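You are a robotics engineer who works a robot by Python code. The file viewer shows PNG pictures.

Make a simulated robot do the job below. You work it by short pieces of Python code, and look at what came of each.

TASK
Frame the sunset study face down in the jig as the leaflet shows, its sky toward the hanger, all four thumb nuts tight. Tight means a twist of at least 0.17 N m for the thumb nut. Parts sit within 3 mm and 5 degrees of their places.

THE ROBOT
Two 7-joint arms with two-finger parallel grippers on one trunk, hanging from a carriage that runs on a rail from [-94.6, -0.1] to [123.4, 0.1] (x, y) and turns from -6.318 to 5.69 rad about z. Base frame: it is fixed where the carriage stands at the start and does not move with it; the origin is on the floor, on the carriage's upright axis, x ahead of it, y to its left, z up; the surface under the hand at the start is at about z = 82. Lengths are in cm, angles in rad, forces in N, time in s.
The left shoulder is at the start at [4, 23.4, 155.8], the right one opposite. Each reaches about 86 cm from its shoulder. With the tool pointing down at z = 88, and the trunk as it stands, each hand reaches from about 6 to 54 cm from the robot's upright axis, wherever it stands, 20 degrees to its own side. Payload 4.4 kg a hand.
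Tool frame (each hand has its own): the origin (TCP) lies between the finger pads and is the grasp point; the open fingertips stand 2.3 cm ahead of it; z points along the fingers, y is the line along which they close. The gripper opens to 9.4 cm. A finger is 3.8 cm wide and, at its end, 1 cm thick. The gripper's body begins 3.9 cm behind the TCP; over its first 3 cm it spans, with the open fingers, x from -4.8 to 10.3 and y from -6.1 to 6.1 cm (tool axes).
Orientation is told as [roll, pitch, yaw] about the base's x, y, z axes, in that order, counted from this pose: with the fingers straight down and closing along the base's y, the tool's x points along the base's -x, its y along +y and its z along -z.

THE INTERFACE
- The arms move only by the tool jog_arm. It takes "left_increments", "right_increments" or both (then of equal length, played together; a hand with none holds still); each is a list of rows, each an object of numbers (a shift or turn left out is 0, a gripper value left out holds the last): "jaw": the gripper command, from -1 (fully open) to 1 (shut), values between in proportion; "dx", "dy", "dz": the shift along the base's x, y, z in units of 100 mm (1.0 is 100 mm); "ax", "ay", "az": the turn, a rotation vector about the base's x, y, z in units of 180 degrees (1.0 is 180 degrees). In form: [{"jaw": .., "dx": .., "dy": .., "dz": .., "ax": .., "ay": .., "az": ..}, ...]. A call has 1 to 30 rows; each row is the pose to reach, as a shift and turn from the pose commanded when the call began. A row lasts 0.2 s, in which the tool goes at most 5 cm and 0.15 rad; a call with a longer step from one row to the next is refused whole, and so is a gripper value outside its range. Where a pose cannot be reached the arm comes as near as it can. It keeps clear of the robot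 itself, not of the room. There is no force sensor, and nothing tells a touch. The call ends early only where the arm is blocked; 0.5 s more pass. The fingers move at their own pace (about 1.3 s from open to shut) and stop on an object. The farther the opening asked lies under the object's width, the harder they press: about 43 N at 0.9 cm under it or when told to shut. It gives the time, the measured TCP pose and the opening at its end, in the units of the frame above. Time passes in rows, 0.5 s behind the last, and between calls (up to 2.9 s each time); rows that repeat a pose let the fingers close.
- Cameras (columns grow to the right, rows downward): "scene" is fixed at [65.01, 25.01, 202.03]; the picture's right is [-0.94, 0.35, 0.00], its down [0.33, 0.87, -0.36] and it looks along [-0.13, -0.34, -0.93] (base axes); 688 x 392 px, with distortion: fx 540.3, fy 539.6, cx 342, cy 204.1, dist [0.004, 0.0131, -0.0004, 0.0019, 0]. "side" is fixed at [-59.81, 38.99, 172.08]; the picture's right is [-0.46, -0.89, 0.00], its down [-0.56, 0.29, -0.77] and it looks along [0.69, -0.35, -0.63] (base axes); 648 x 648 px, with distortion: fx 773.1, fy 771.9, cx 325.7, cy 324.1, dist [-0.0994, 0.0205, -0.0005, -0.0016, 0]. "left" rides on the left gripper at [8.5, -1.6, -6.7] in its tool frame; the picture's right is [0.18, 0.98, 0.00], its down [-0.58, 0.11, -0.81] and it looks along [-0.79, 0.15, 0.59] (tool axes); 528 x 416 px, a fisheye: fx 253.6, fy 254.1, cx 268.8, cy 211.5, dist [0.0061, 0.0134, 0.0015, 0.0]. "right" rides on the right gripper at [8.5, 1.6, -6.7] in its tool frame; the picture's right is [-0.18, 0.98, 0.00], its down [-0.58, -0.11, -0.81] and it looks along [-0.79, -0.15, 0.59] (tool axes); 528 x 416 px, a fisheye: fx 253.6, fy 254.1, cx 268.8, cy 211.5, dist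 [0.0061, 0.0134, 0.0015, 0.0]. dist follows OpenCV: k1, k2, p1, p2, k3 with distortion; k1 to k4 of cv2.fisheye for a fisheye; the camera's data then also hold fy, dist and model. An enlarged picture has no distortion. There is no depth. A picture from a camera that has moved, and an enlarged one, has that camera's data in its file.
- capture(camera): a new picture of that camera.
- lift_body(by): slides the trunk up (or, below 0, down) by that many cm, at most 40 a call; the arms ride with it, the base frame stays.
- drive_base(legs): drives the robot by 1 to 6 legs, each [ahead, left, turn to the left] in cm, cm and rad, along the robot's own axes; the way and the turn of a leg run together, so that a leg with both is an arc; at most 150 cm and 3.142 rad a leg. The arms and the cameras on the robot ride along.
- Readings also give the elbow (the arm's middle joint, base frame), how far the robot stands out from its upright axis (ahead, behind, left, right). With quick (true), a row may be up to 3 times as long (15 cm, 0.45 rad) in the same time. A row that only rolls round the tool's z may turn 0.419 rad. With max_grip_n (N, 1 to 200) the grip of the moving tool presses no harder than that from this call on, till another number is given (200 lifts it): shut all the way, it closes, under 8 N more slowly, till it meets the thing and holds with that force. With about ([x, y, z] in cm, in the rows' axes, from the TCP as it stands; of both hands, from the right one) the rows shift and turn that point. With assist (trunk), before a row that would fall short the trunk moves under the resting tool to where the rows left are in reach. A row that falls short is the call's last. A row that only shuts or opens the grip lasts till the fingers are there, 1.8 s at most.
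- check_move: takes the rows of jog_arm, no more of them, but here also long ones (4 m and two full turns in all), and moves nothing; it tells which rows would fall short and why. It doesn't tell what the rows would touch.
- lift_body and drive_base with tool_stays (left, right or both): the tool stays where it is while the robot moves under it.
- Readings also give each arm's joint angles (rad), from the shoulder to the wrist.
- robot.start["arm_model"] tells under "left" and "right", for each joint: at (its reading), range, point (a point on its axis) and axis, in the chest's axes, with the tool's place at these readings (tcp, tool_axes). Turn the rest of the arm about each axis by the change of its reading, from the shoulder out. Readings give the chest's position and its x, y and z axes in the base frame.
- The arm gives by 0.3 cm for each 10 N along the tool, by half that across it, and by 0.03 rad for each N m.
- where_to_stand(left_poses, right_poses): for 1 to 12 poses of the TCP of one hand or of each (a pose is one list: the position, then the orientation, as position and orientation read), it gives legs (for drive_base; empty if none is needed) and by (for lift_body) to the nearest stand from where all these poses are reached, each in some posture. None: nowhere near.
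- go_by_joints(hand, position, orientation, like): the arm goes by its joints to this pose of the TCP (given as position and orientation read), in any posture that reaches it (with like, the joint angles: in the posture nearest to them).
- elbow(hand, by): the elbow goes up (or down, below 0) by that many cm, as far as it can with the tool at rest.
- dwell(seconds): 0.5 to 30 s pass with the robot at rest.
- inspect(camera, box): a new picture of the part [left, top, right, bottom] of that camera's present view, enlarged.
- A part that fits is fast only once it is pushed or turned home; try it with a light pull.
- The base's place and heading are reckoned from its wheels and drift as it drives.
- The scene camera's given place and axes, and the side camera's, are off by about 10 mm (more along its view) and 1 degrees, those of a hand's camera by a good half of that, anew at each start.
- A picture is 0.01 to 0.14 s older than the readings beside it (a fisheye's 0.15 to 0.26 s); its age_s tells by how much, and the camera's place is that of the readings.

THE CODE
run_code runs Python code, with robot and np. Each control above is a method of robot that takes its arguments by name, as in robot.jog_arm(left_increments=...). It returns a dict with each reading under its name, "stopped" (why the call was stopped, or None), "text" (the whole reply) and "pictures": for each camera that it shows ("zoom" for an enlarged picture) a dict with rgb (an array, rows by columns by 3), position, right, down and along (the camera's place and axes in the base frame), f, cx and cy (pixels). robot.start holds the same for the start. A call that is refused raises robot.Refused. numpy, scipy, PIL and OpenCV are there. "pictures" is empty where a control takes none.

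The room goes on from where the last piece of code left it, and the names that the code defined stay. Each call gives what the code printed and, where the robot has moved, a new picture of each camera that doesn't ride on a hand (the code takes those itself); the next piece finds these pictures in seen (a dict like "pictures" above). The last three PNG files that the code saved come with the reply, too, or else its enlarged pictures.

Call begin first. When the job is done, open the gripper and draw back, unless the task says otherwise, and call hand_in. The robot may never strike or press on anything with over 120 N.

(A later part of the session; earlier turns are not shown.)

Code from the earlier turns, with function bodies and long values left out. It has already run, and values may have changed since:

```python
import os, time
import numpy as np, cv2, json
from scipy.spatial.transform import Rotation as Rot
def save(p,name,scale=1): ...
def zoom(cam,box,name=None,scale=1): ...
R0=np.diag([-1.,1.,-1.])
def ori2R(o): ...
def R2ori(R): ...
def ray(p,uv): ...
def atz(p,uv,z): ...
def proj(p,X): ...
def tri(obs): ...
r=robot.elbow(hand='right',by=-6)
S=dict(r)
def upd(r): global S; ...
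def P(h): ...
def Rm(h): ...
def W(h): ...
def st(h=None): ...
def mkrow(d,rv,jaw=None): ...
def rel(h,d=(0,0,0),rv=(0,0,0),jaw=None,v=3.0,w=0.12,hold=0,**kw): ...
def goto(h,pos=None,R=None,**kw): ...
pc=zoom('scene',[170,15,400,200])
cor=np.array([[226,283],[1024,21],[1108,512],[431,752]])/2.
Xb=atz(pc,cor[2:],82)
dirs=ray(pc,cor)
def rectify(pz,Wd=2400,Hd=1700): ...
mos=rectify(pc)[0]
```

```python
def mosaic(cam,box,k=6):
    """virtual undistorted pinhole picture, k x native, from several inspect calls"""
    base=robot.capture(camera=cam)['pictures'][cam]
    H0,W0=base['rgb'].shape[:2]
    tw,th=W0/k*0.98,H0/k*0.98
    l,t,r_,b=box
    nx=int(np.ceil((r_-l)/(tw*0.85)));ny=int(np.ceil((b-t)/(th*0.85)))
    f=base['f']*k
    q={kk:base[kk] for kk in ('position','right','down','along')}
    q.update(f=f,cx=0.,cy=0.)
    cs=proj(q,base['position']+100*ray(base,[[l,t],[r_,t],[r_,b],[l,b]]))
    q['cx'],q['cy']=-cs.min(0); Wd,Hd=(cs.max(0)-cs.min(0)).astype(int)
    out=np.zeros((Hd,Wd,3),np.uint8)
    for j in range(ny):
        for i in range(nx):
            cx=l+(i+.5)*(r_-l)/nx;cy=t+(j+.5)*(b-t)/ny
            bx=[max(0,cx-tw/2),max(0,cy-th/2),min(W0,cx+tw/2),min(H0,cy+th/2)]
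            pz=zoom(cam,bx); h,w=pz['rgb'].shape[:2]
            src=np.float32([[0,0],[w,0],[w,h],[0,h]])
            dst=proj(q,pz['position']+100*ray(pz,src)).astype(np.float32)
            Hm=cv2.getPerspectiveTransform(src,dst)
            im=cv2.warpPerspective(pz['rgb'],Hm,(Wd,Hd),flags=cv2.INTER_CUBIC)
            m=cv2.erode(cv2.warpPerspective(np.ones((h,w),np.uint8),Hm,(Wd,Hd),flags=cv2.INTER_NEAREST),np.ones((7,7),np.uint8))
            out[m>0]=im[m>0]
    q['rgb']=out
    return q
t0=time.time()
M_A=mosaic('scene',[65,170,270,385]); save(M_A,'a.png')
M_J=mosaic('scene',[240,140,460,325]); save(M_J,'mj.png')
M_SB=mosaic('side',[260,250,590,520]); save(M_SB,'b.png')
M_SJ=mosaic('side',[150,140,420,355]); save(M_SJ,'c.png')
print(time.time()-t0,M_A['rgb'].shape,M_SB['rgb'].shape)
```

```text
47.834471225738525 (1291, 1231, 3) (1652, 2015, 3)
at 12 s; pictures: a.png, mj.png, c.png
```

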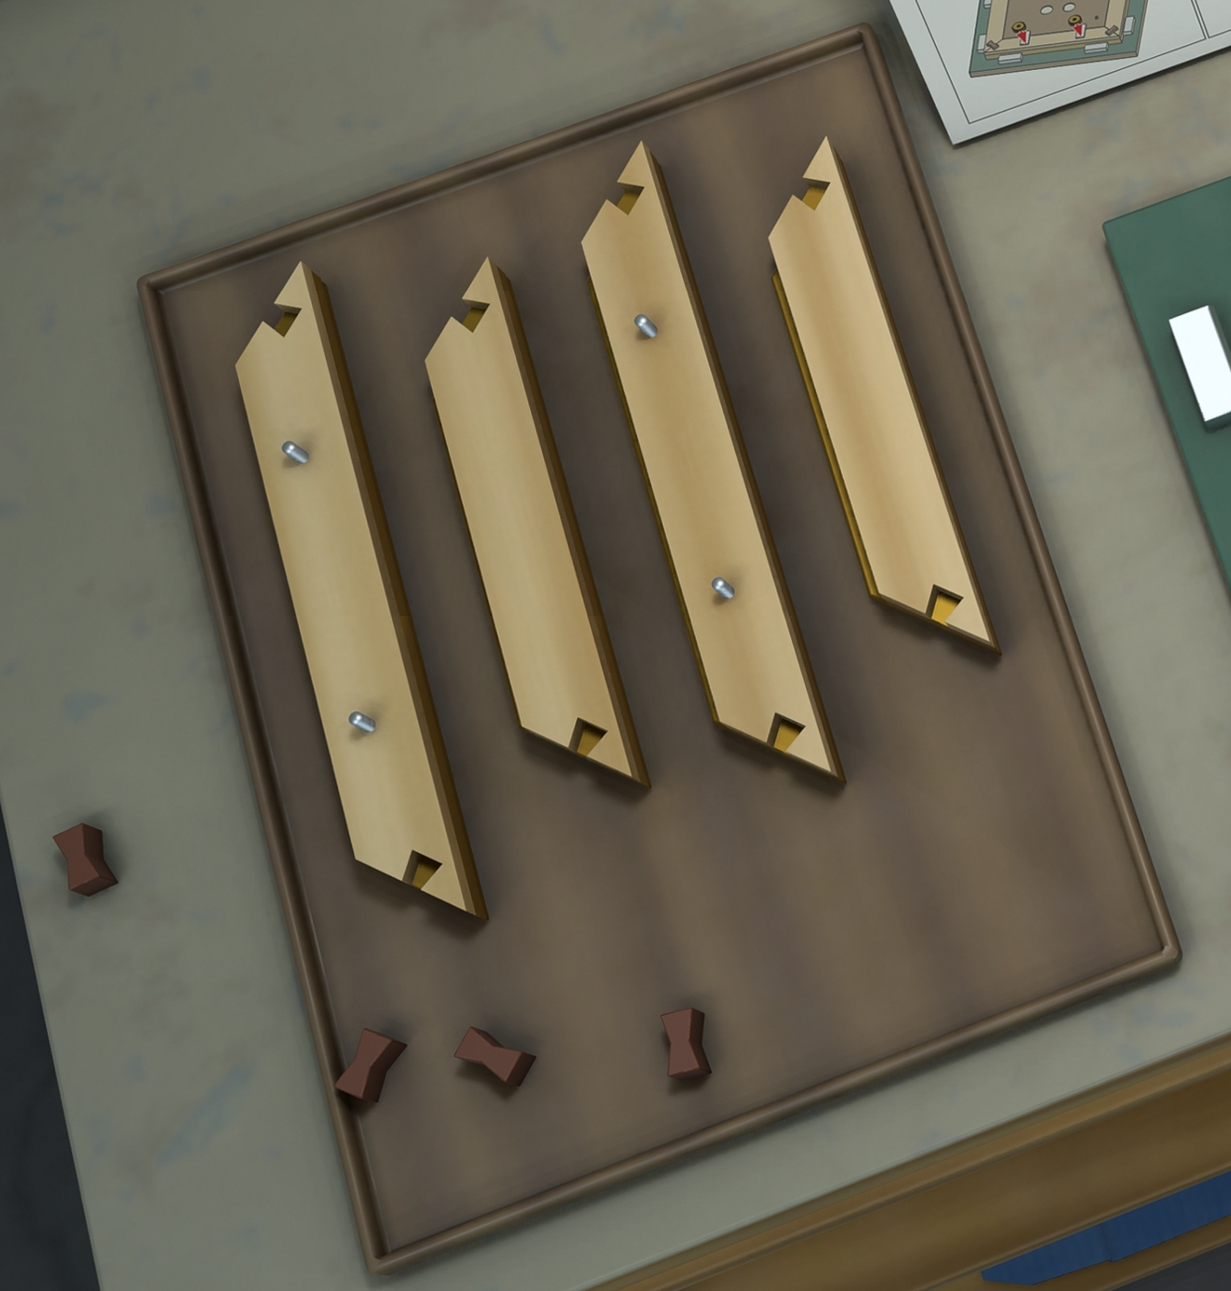

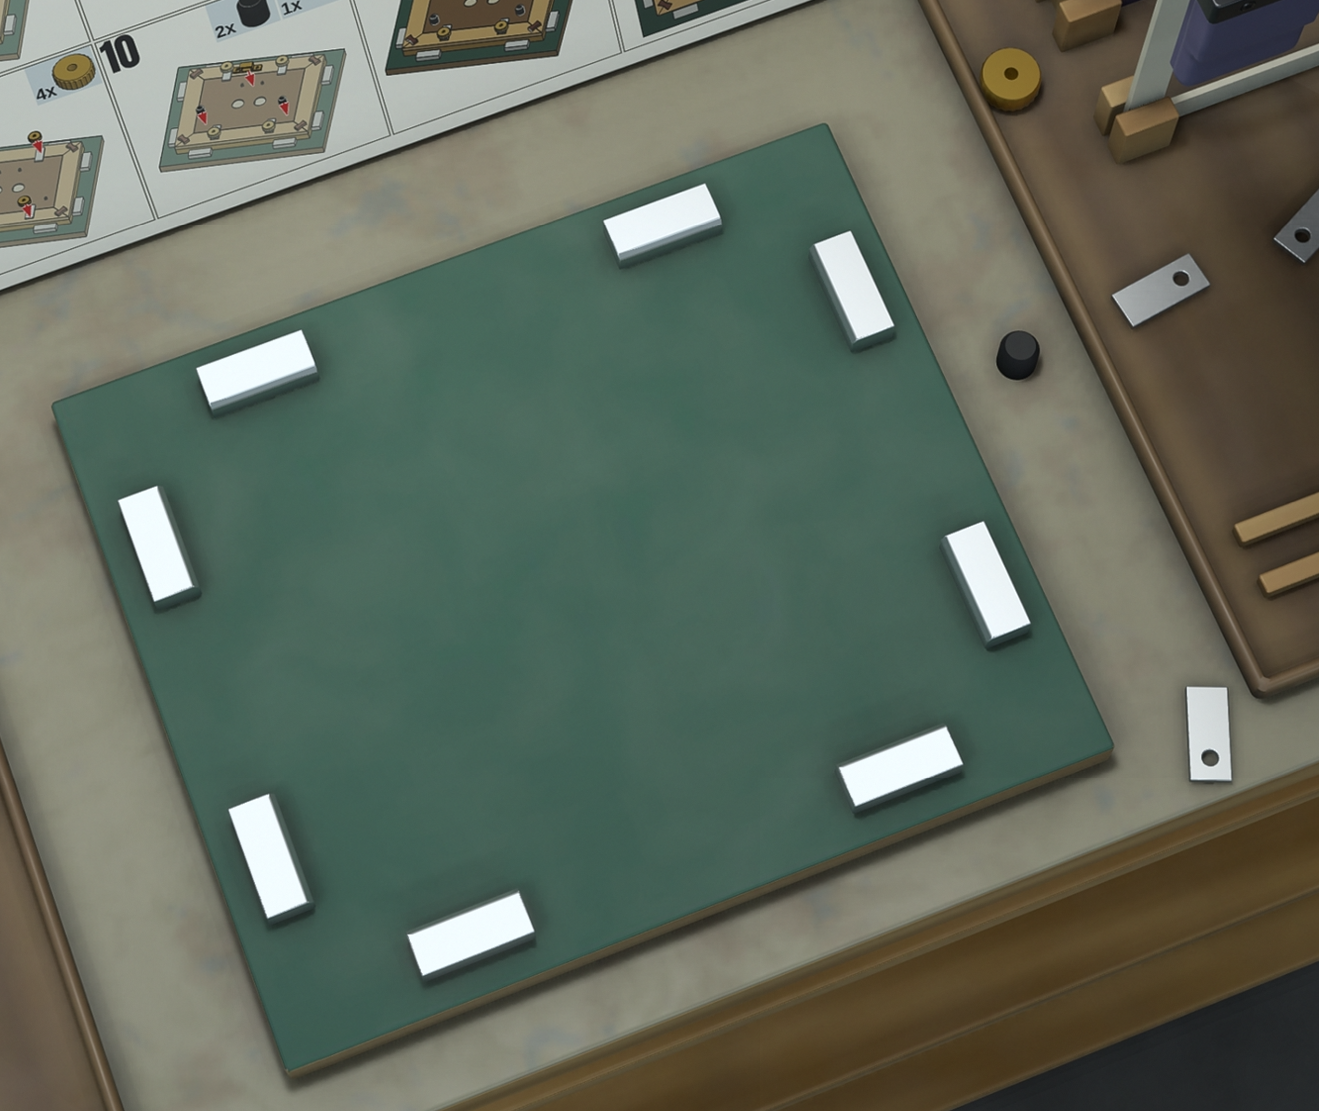

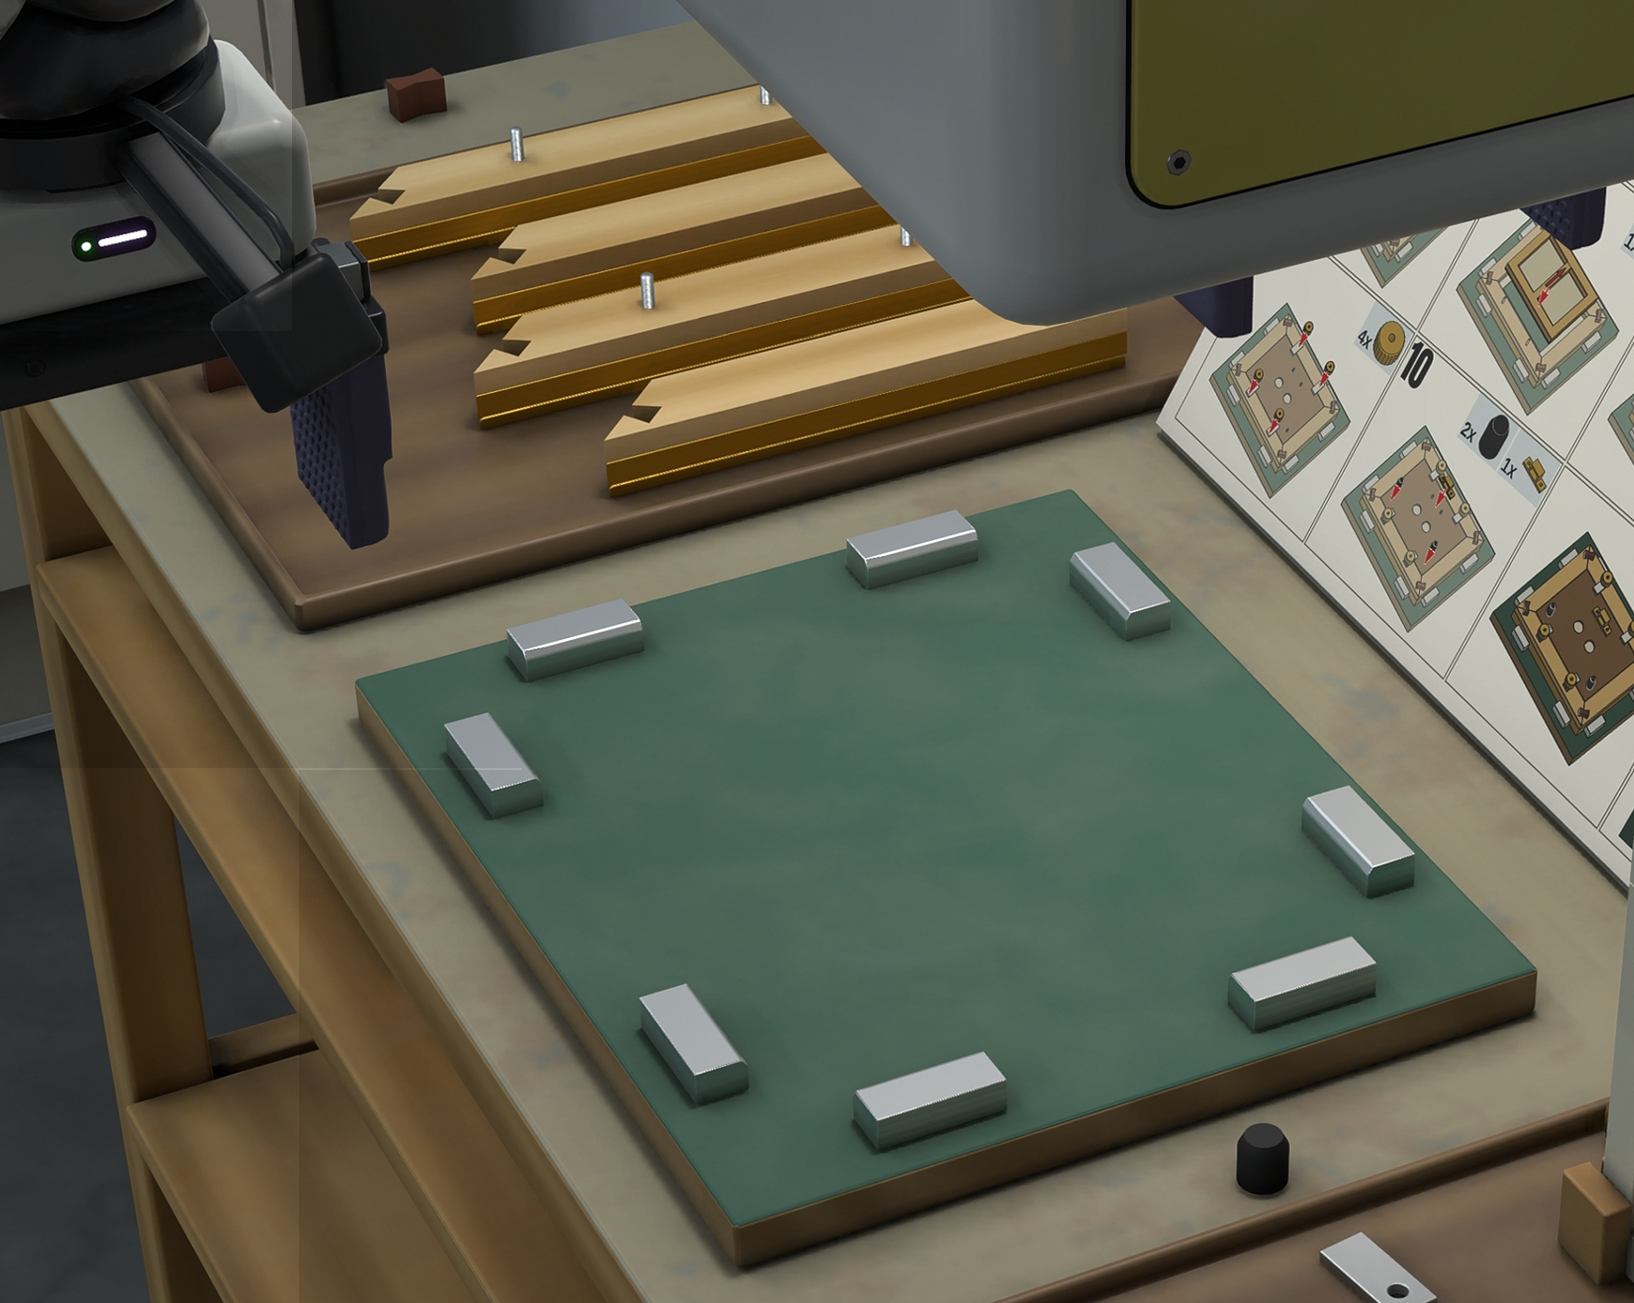

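View /workdir/runs/start0/b.png

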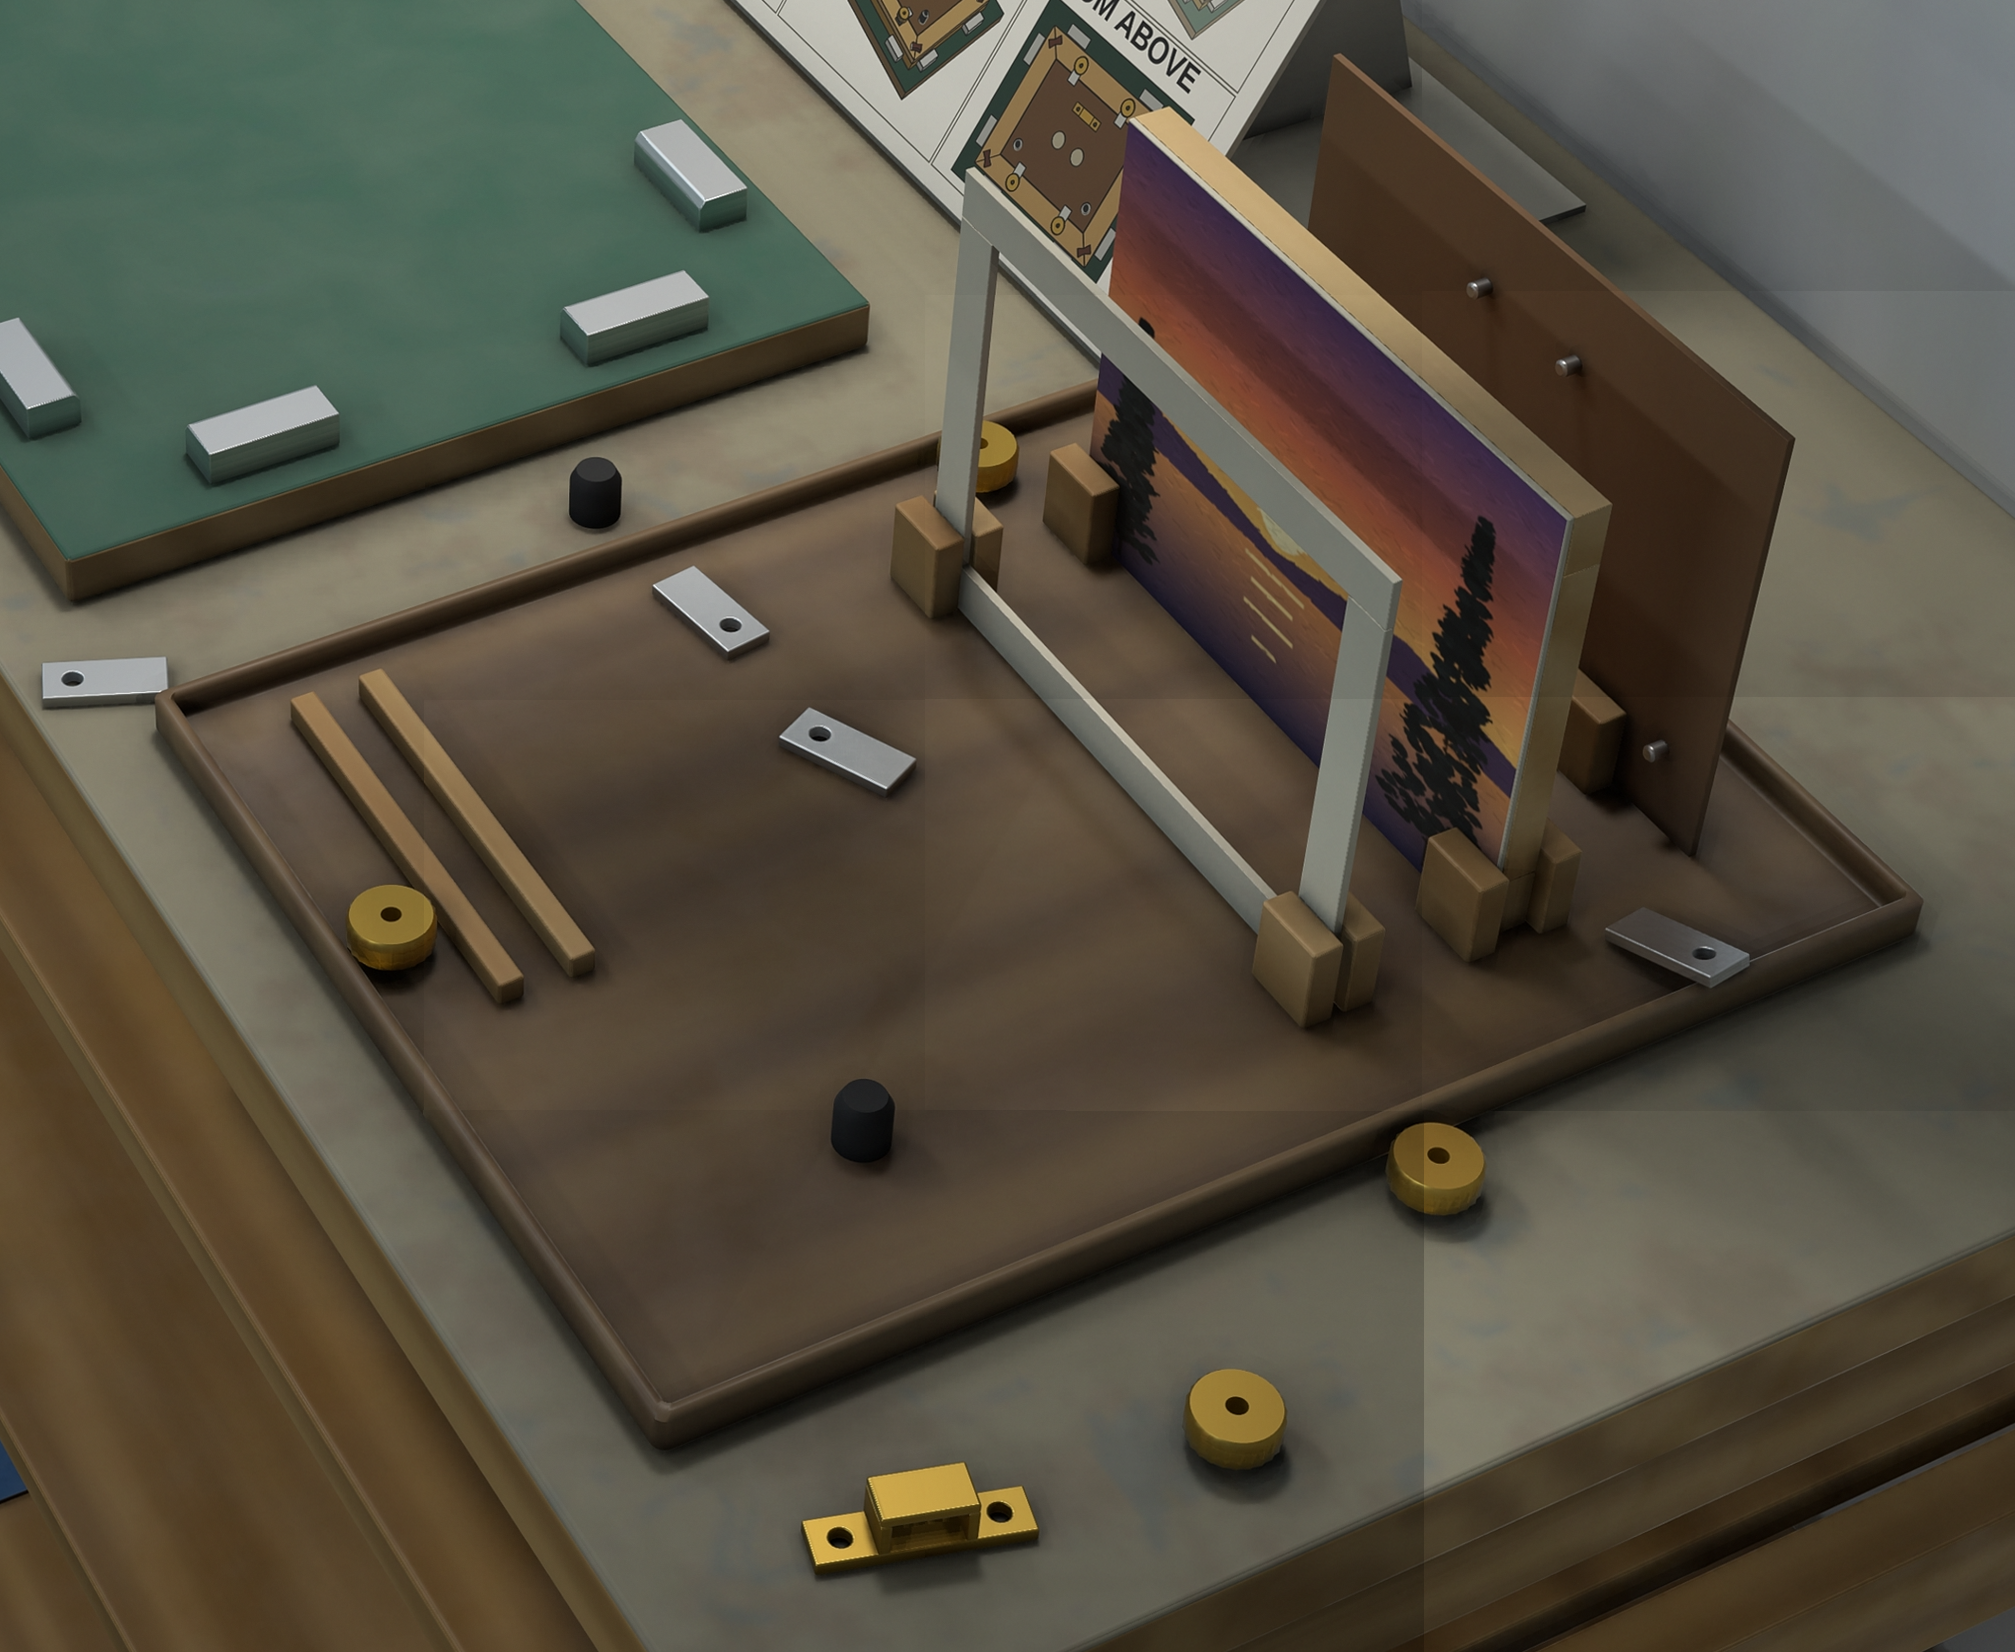

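```python
upd(robot.lift_body(by=4)); st()
r=upd(robot.drive_base(legs=[[0,0,-0.785]])); st()
r=upd(robot.drive_base(legs=[[0,0,-1.5708-S['robot x, y, heading'][2]]])); st()
```

```text
left [ 32.76  17.75 120.54] [0. 0. 0.] w 9.42 elb [14.93, 44.56, 130.84] q [0.298, 0.658, -0.836, 2.213, 0.686, -1.838, 1.049]
right [ 32.62 -16.07 120.36] [-0.002  0.     0.002] w 9.41 elb [10.38, -37.11, 125.33] q [0.11, 0.421, -0.59, 2.199, 0.456, -2.009, 0.801]
 base [-0.02, 0.03, -0.003] out [38.3, 9.4, 52.6, 44.9] chest [0.1, -0.1, 159.55] t 13.1
left [ 35.89 -10.39 120.67] [ 0.001 -0.002 -0.777] w 9.42 elb [41.93, 21.29, 130.63] q [0.3, 0.658, -0.836, 2.213, 0.686, -1.84, 1.049]
right [ 12.1  -34.41 120.29] [ 0.     0.    -0.775] w 9.41 elb [-18.45, -33.69, 125.33] q [0.11, 0.421, -0.59, 2.199, 0.456, -2.009, 0.801]
 base [0.19, -0.2, -0.778] out [38.3, 9.4, 52.6, 44.9] chest [0.1, -0.09, 159.56] t 15.6
left [ 17.62 -32.79 120.75] [ 0.001  0.001 -1.571] w 9.42 elb [44.56, -15.33, 130.35] q [0.3, 0.658, -0.836, 2.213, 0.686, -1.84, 1.049]
right [-16.14 -32.72 120.31] [ 0.001  0.    -1.57 ] w 9.41 elb [-37.39, -10.42, 124.99] q [0.11, 0.421, -0.59, 2.199, 0.456, -2.009, 0.801]
 base [-0.03, 0.04, -1.566] out [38.3, 9.4, 52.6, 45.0] chest [0.07, -0.1, 159.56] t 17.9
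at 18 s; pictures: scene, side
```

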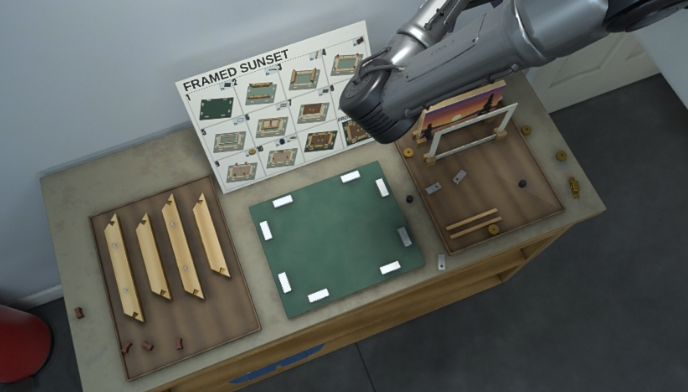

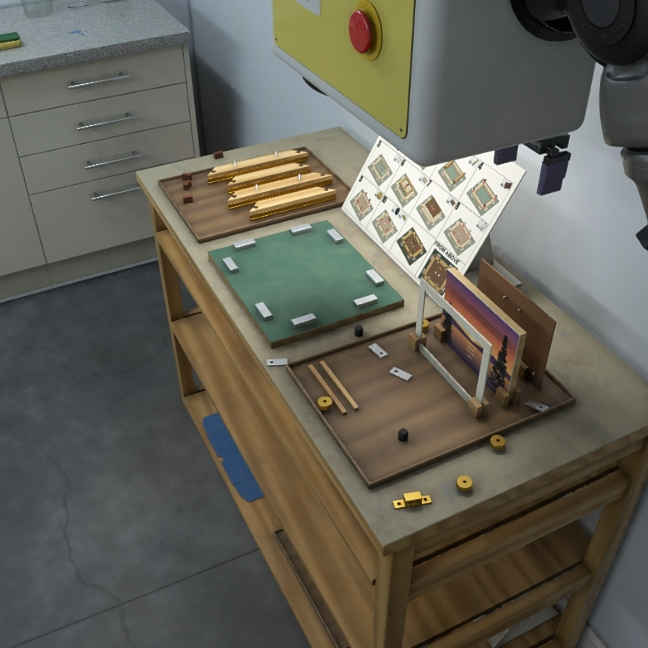

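```python
M_B=mosaic('scene',[385,70,610,280]); save(M_B,'mb.png')
r=upd(robot.drive_base(legs=[[0,52,0]])); st()
```

```text
left [ 69.98 -32.76 120.69] [ 0.001  0.001 -1.569] w 9.42 elb [96.72, -15.04, 130.63] q [0.298, 0.658, -0.836, 2.213, 0.686, -1.838, 1.049]
right [ 36.22 -32.62 120.37] [-0.001  0.    -1.569] w 9.41 elb [15.13, -10.26, 125.12] q [0.112, 0.421, -0.59, 2.199, 0.456, -2.011, 0.803]
 base [52.04, 0.19, -1.569] out [38.3, 9.4, 52.6, 44.9] chest [52.29, 0.04, 159.62] t 21.0
at 21 s; pictures: scene, side, mb.png
```

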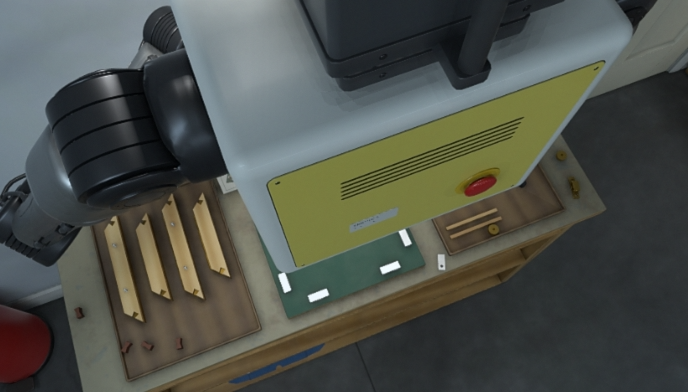

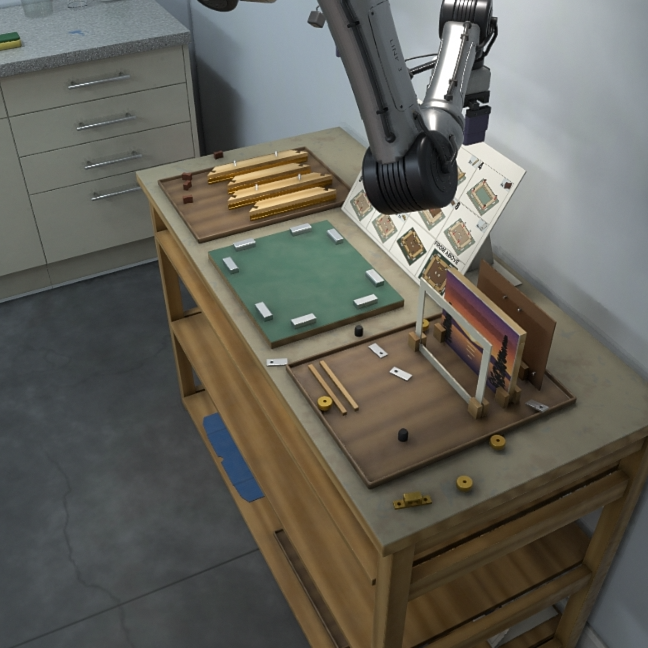

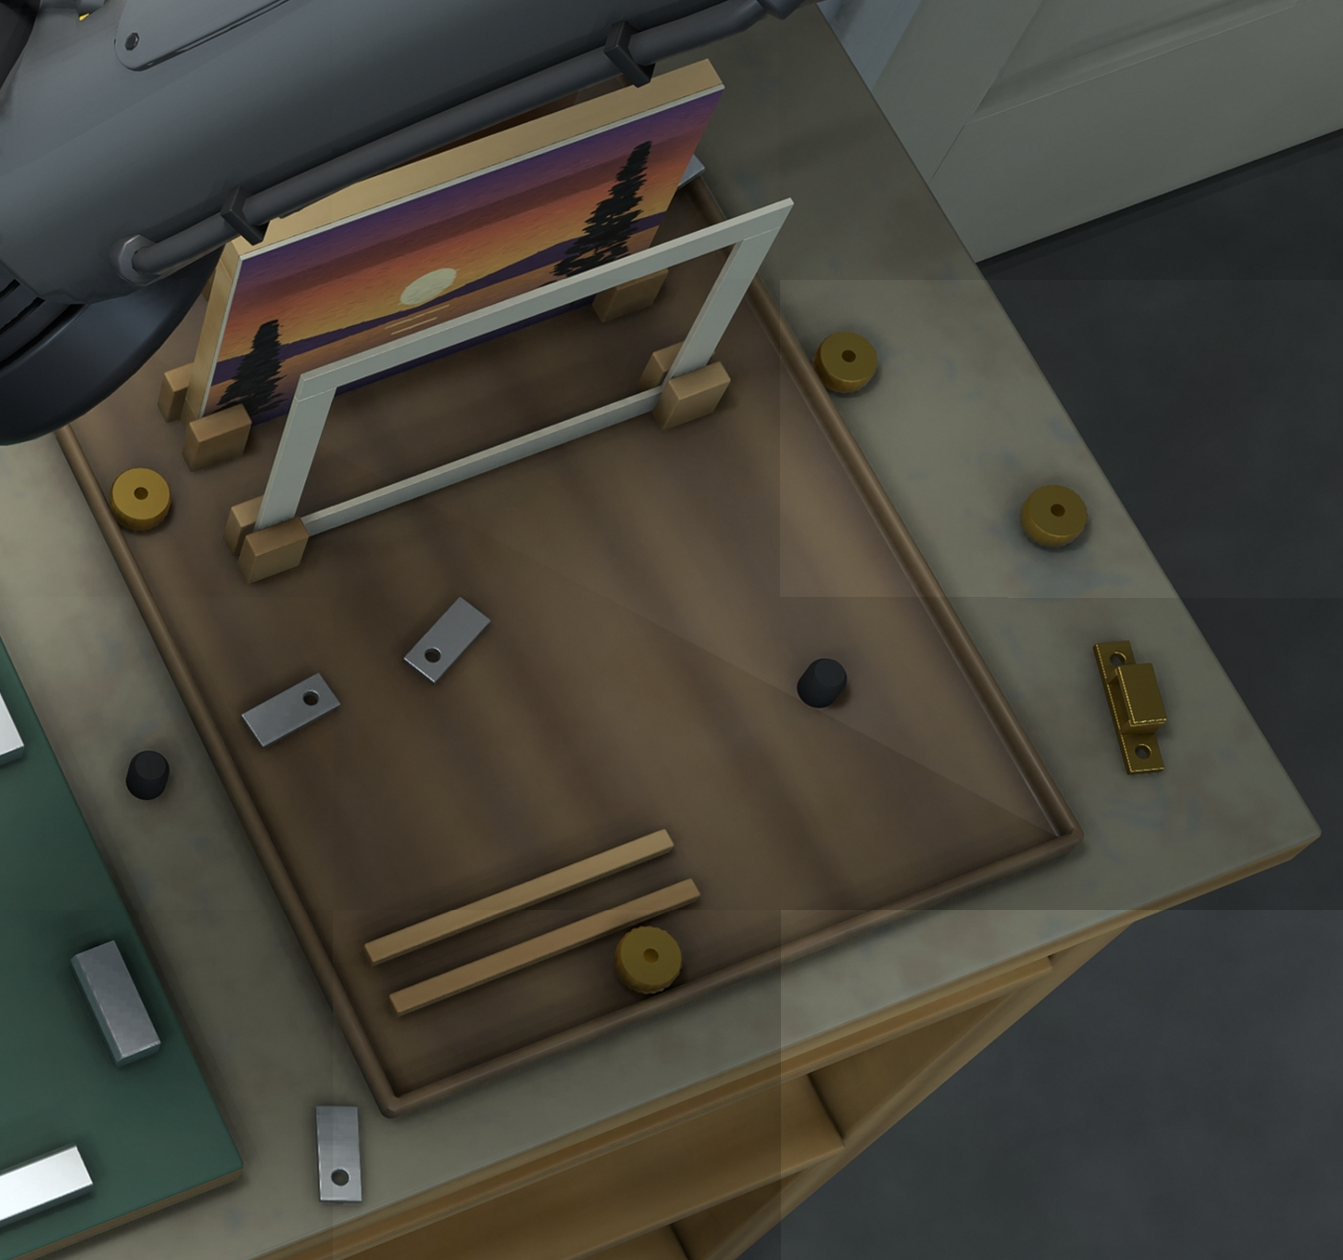

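```python
rel('left',(0,2,0)); st('left')
assert P('left')[1]>-31.5
def Rz(a): return Rot.from_rotvec([0,0,a]).as_matrix()
def Rx(a): return Rot.from_rotvec([a,0,0]).as_matrix()
def Ry(a): return Rot.from_rotvec([0,a,0]).as_matrix()
def D(yaw_deg): return Rz(np.radians(yaw_deg))@R0
goto('left',(78,-12,114),D(-90)); goto('right',(28,-8,116),D(-90)); st()
upd(robot.lift_body(by=-7)); st()
goto('left',(55,0,100),D(-90)); st('left')
def cap(h):
    r=robot.capture(camera=h); p=r['pictures'][h]; p['hand']=h; p['tcp']=P(h); p['Rt']=Rm(h); p['w']=W(h); return p
p=cap('left'); save(p,'a.png',1.5)
print(robot.capture(camera='left').keys())
p2=cap('right'); save(p2,'b.png',1.5)
```

```text
left [ 70.28 -30.83 120.75] [ 0.001 -0.001 -1.569] w 9.42 elb [97.56, -13.85, 130.41] q [0.262, 0.677, -0.843, 2.265, 0.663, -1.84, 1.077]
 base [52.09, 0.19, -1.569] out [38.3, 9.4, 53.2, 44.9] chest [52.4, -0.03, 159.68] t 21.7
left [ 77.85 -12.11 114.09] [ 0.001  0.001 -1.569] w 9.42 elb [107.17, 0.29, 138.84] q [-0.281, 1.044, -0.93, 2.429, 0.283, -1.393, 1.203]
right [ 29.12 -11.84 116.48] [ 0.001 -0.002 -1.569] w 9.41 elb [0.44, 3.46, 136.36] q [-0.398, 0.925, -0.784, 2.512, 0.25, -1.55, 1.11]
 base [52.09, 0.19, -1.569] out [27.1, 10.7, 62.1, 59.9] chest [52.4, -0.03, 159.7] t 25.7
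left [ 77.76 -12.19 107.04] [ 0.001  0.001 -1.569] w 9.42 elb [106.98, -0.22, 132.24] q [-0.267, 1.049, -0.948, 2.431, 0.281, -1.391, 1.213]
right [ 29.18 -11.85 109.65] [-0.001  0.    -1.569] w 9.41 elb [0.44, 3.02, 129.11] q [-0.389, 0.927, -0.791, 2.512, 0.253, -1.553, 1.114]
 base [52.09, 0.19, -1.569] out [27.1, 10.6, 62.2, 59.9] chest [52.37, 0.03, 152.59] t 27.1
left [ 55.06   0.12 100.04] [ 0.002 -0.001 -1.569] w 9.42 elb [86.58, 8.07, 118.78] q [-0.368, 0.372, -1.29, 2.04, -0.257, -1.587, 1.297]
 base [52.09, 0.19, -1.569] out [27.1, 15.1, 41.0, 59.9] chest [52.38, 0.03, 152.6] t 29.4
dict_keys(['stopped', 'text', 'taken', 'pictures'])
at 29 s; pictures: scene, side, a.png, b.png
```

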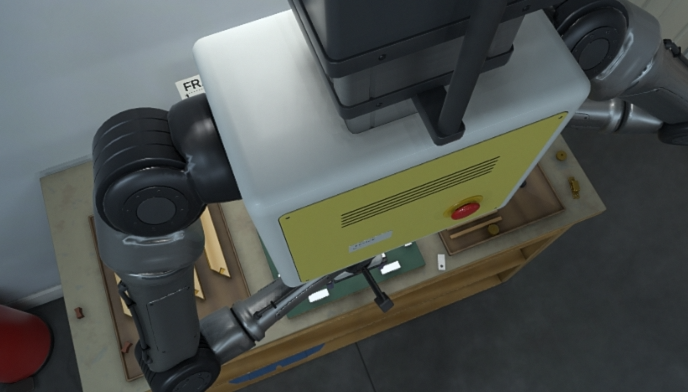

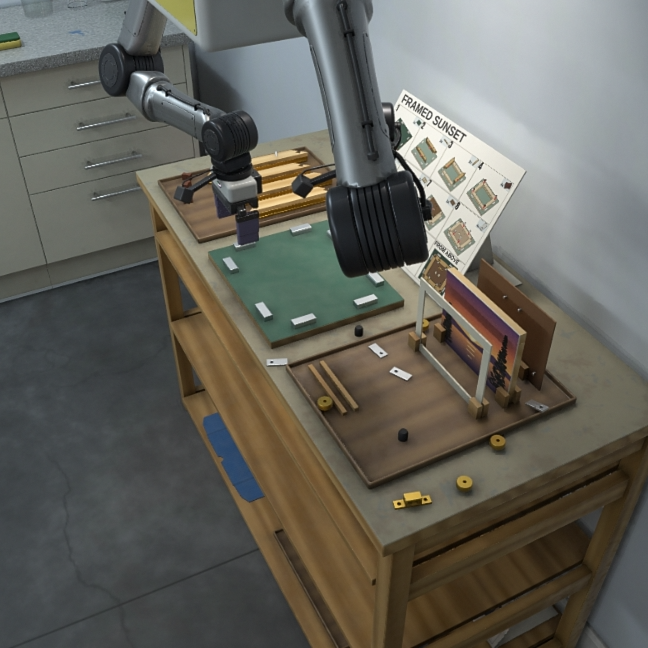

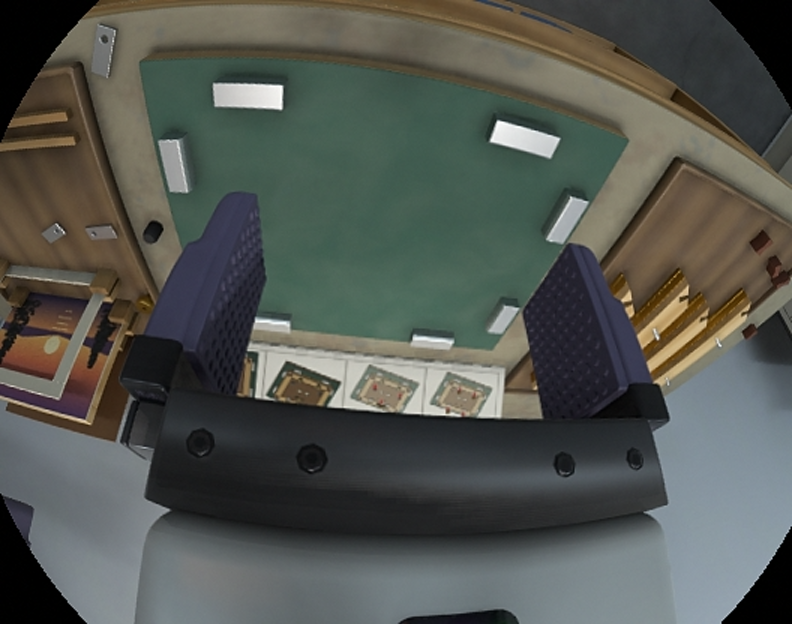

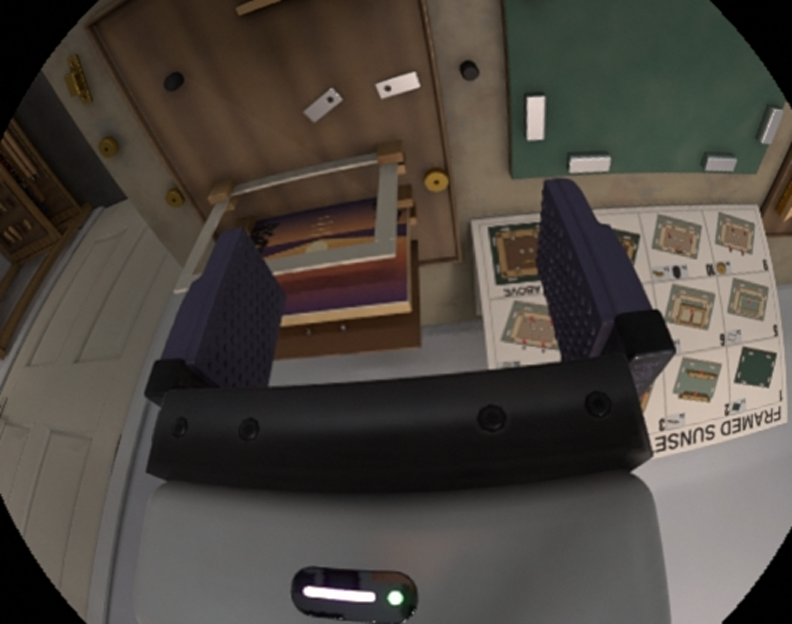

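```python
r=robot.inspect(camera='left',box=[120,20,230,107]); z=r['pictures']['zoom']; print(r['text'], r['taken'])
print({k:v for k,v in z.items() if k!='rgb'},z['rgb'].shape)
print({k:v for k,v in p.items() if k!='rgb'})
save(z,'a.png')
r=robot.inspect(camera='left',box=[130,60,420,290]); z=r['pictures']['zoom']; print(r['text'])
print({k:v for k,v in z.items() if k!='rgb'},z['rgb'].shape)
save(z,'b.png')
for q in (p,p2):
    M=np.array([q['right'],q['down'],q['along']]).T
    print(q['Rt'].T@(q['position']-q['tcp']), (q['Rt'].T@M).T)
print(robot.dwell(seconds=0.5)['text'])
```

```text
Traceback (most recent call last):
  File "code12", line 2, in <module>
    r=robot.inspect(camera='left',box=[120,20,230,107]); z=r['pictures']['zoom']; print(r['text'], r['taken'])
                                                                                                   ~^^^^^^^^^
KeyError: 'taken'
at 29 s; pictures: 123_zoom.png
```

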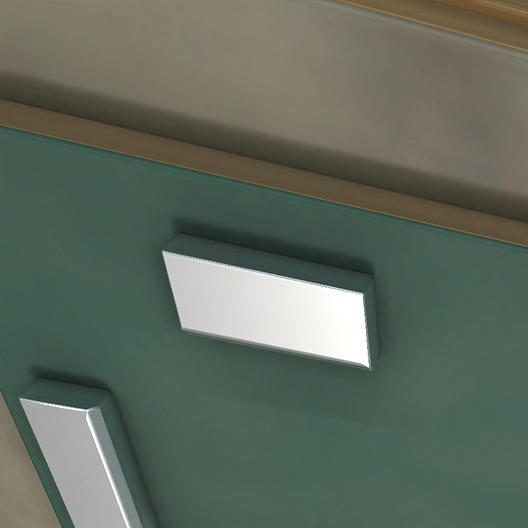

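```python
print(r['text'])
print({k:v for k,v in z.items() if k!='rgb'},z['rgb'].shape)
print({k:v for k,v in p.items() if k!='rgb'})
r=robot.inspect(camera='left',box=[130,60,420,290]); z=r['pictures']['zoom']; print(r['text'])
print({k:v for k,v in z.items() if k!='rgb'},z['rgb'].shape)
save(z,'b.png')
for q in (p,p2):
    M=np.array([q['right'],q['down'],q['along']]).T
    print(q['Rt'].T@(q['position']-q['tcp']), (q['Rt'].T@M).T)
print(robot.dwell(seconds=0.5)['text'])
```

```text
3.08 times; it has an f, cx and cy of its own
{'position': array([ 53.47,   8.54, 106.71]), 'right': array([0.983, 0.186, 0.003]), 'down': array([ 0.108, -0.581,  0.807]), 'along': array([ 0.152, -0.792, -0.591]), 'f': 780.6, 'cx': 655.3, 'cy': 856.1, 'age_s': 0.215} (528, 528, 3)
{'position': array([ 53.47,   8.54, 106.71]), 'right': array([0.983, 0.186, 0.003]), 'down': array([ 0.108, -0.581,  0.807]), 'along': array([ 0.152, -0.792, -0.591]), 'f': 253.6, 'cx': 268.8, 'cy': 211.5, 'fy': 254.1, 'dist': array([0.006, 0.013, 0.002, 0.   ]), 'model': 'fisheye', 'age_s': 0.215, 'hand': 'left', 'tcp': array([ 55.06,   0.12, 100.04]), 'Rt': array([[-0.002,  1.   ,  0.002],
       [ 1.   ,  0.002, -0.001],
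       [-0.001,  0.002, -1.   ]]), 'w': 9.42}
1.41 times; it has an f, cx and cy of its own
{'position': array([ 53.47,   8.54, 106.71]), 'right': array([0.983, 0.186, 0.003]), 'down': array([ 0.108, -0.581,  0.807]), 'along': array([ 0.152, -0.792, -0.591]), 'f': 357.3, 'cx': 249.4, 'cy': 338.2, 'age_s': 0.215} (528, 528, 3)
[ 8.416 -1.562 -6.682] [[ 0.184  0.983 -0.001]
 [-0.582  0.108 -0.806]
 [-0.792  0.149  0.592]]
[ 8.507  1.569 -6.672] [[-0.184  0.983 -0.   ]
 [-0.581 -0.109 -0.806]
 [-0.793 -0.148  0.591]]
clock: 29.9
left_position: [55.1, 0.12, 100.04]
left_orientation: [0.001, 0.001, -1.569]
left_grip_width: 9.42
left_joint angles: [-0.368, 0.374, -1.29, 2.042, -0.255, -1.585, 1.297]
left_elbow: [86.55, 8.09, 118.76]
right_position: [29.19, -11.77, 109.45]
right_orientation: [0.001, 0.0, -1.569]
right_grip_width: 9.41
right_joint angles: [-0.389, 0.927, -0.791, 2.51, 0.251, -1.552, 1.114]
right_elbow: [0.44, 3.02, 129.11]
trunk travel left (down, up): [-66.3, 10.7]
robot x, y, heading: [52.09, 0.19, -1.569]
stands out: [27.1, 15.1, 41.1, 59.9]
chest position: [52.37, 0.03, 152.59]
chest axes: [[0.001, -1.0, 0.0], [1.0, 0.001, 0.0], [0.0, 0.0, 1.0]]
at 30 s; pictures: scene, side, b.png
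```

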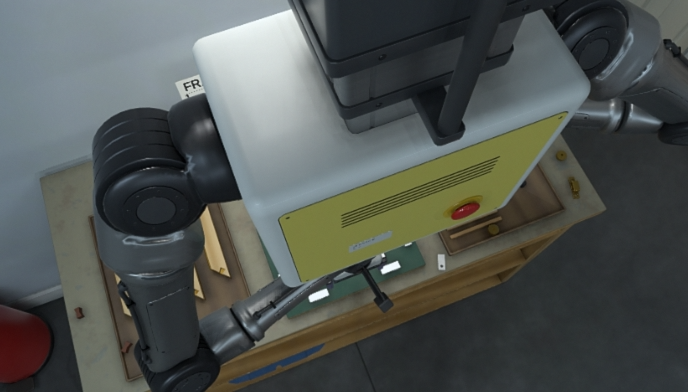

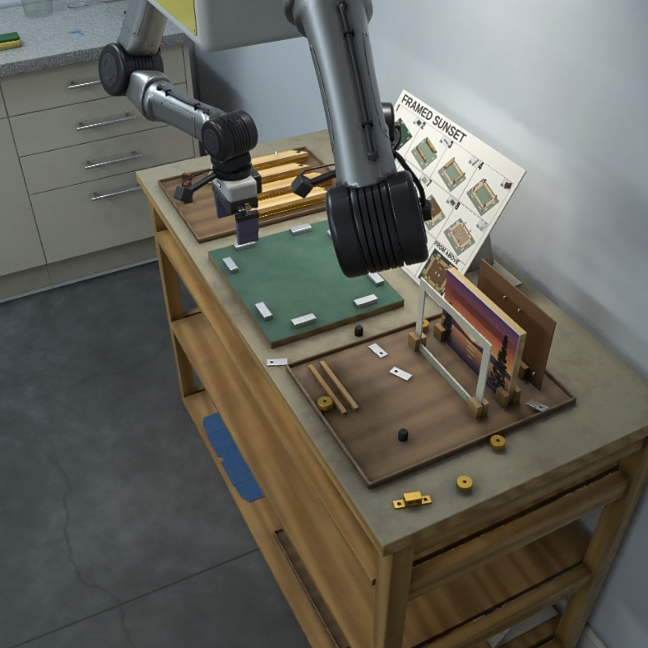

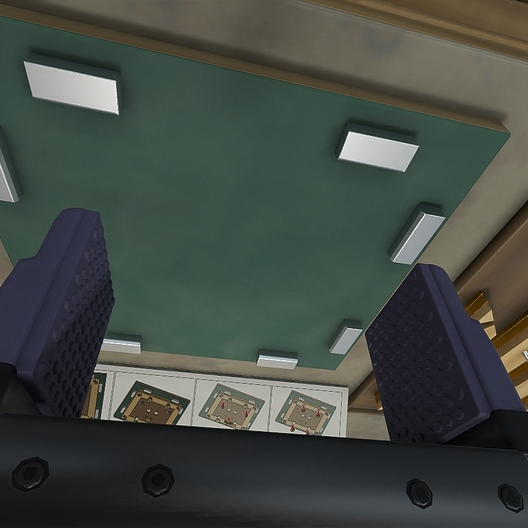

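```python
CORR={h:np.zeros(6) for h in ('left','right','scene','side')}   # rotvec, translation in camera frame
def Mof(p):
    M=np.array([p['right'],p['down'],p['along']],float).T
    u,_,vt=np.linalg.svd(M); return u@vt
def fix(p,cam=None,c=None):
    cam=cam or p['cam']; q=dict(p); q['cam']=cam
    if 'M0' not in q: q['M0']=Mof(p); q['o0']=np.array(p['position'],float)
    c=CORR[cam] if c is None else c
    M=q['M0']@Rot.from_rotvec(c[:3]).as_matrix()
    q['position']=q['o0']+q['M0']@c[3:]
    q['right'],q['down'],q['along']=M.T
    return q
def cap(h):
    p=fix(robot.capture(camera=h)['pictures'][h],h)
    if h in('left','right'): p['tcp']=P(h); p['Rt']=Rm(h); p['w']=W(h)
    return p
def zoomc(h,box):
    p=fix(zoom(h,box),h)
    if h in('left','right'): p['tcp']=P(h); p['Rt']=Rm(h); p['w']=W(h)
    return p
def look(h,X,rad,base=None):
    """enlarged picture around world point X, covering about +-rad cm"""
    b=base or cap(h); X=np.array(X,float); Hh,Ww=b['rgb'].shape[:2]
    v=X-b['position']; v/=np.linalg.norm(v)
    e1=np.cross(v,b['down']);e1/=np.linalg.norm(e1);e2=np.cross(v,e1)
    uv=proj(b,[X+rad*e1,X-rad*e1,X+rad*e2,X-rad*e2])
    l,t=uv.min(0);r_,bt=uv.max(0)
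    return zoomc(h,[max(0,l),max(0,t),min(Ww,r_),min(Hh,bt)])
def planeview(p,o,ex,ey,sx,sy,res):
    nx,ny=int(2*sx*res),int(2*sy*res)
    a=(np.arange(nx)+.5)/res-sx; b=sy-(np.arange(ny)+.5)/res
    X=np.array(o,float)+a[None,:,None]*np.array(ex,float)+b[:,None,None]*np.array(ey,float)
    X=X.reshape(-1,3)
    if 'dist' in p: uv=proj(p,X)
    else:
        c=(X-p['position'])@np.array([p['right'],p['down'],p['along']]).T
        uv=c[:,:2]/np.maximum(c[:,2:],1e-6)*p['f']+[p['cx'],p['cy']]
    uv=uv.reshape(ny,nx,2).astype(np.float32)
    return cv2.remap(p['rgb'],uv[...,0],uv[...,1],cv2.INTER_CUBIC)
def topview(p,c,s,res,grid=None,gain=1):
    sx,sy=(s,s) if np.isscalar(s) else s
    im=planeview(p,c,(1,0,0),(0,1,0),sx,sy,res)
    if gain!=1: im=np.clip(im.astype(float)*gain,0,255).astype(np.uint8)
    if grid:
        ov=im.copy()
        for x in np.arange(np.ceil((c[0]-sx)/grid)*grid,c[0]+sx,grid):
            u=int(round((x-c[0]+sx)*res-.5)); cv2.line(ov,(u,0),(u,im.shape[0]),(0,255,255),1); cv2.putText(im,'%g'%round(x,2),(u+2,12),0,0.4,(255,255,0),1); cv2.putText(ov,'%g'%round(x,2),(u+2,12),0,0.4,(255,255,0),1)
        for y in np.arange(np.ceil((c[1]-sy)/grid)*grid,c[1]+sy,grid):
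            v=int(round((c[1]+sy-y)*res-.5)); cv2.line(ov,(0,v),(im.shape[1],v),(0,255,255),1); cv2.putText(im,'%g'%round(y,2),(2,v-2),0,0.4,(255,255,0),1); cv2.putText(ov,'%g'%round(y,2),(2,v-2),0,0.4,(255,255,0),1)
        im=cv2.addWeighted(im,0.7,ov,0.3,0)
    return im
def upd(r):
    global S
    if 'left_position' in r: S=dict(r)
    if r.get('stopped'): print('!!STOPPED',r['stopped'])
    elif 'short' in r['text']: print('!!SHORT',r['text'].split('\n')[-1])
    return r
p=cap('left')
save(topview(p,(53,-12,84.5),(20,17),20,2),'a.png')
for i in range(3):
    rel('left',(0,0,0)); q=cap('left'); print(P('left'),S['left_orientation'],q['position'],q['along'])
```

```text
[ 55.1    0.12 100.05] [0.001, 0.001, -1.569] [ 53.51   8.53 106.73] [ 0.15  -0.792 -0.592]
[ 55.1    0.12 100.05] [0.001, 0.001, -1.569] [ 53.51   8.53 106.73] [ 0.15  -0.792 -0.592]
[ 55.1    0.12 100.04] [0.001, 0.001, -1.569] [ 53.52   8.53 106.72] [ 0.15  -0.792 -0.592]
at 31 s; pictures: scene, side, a.png
```

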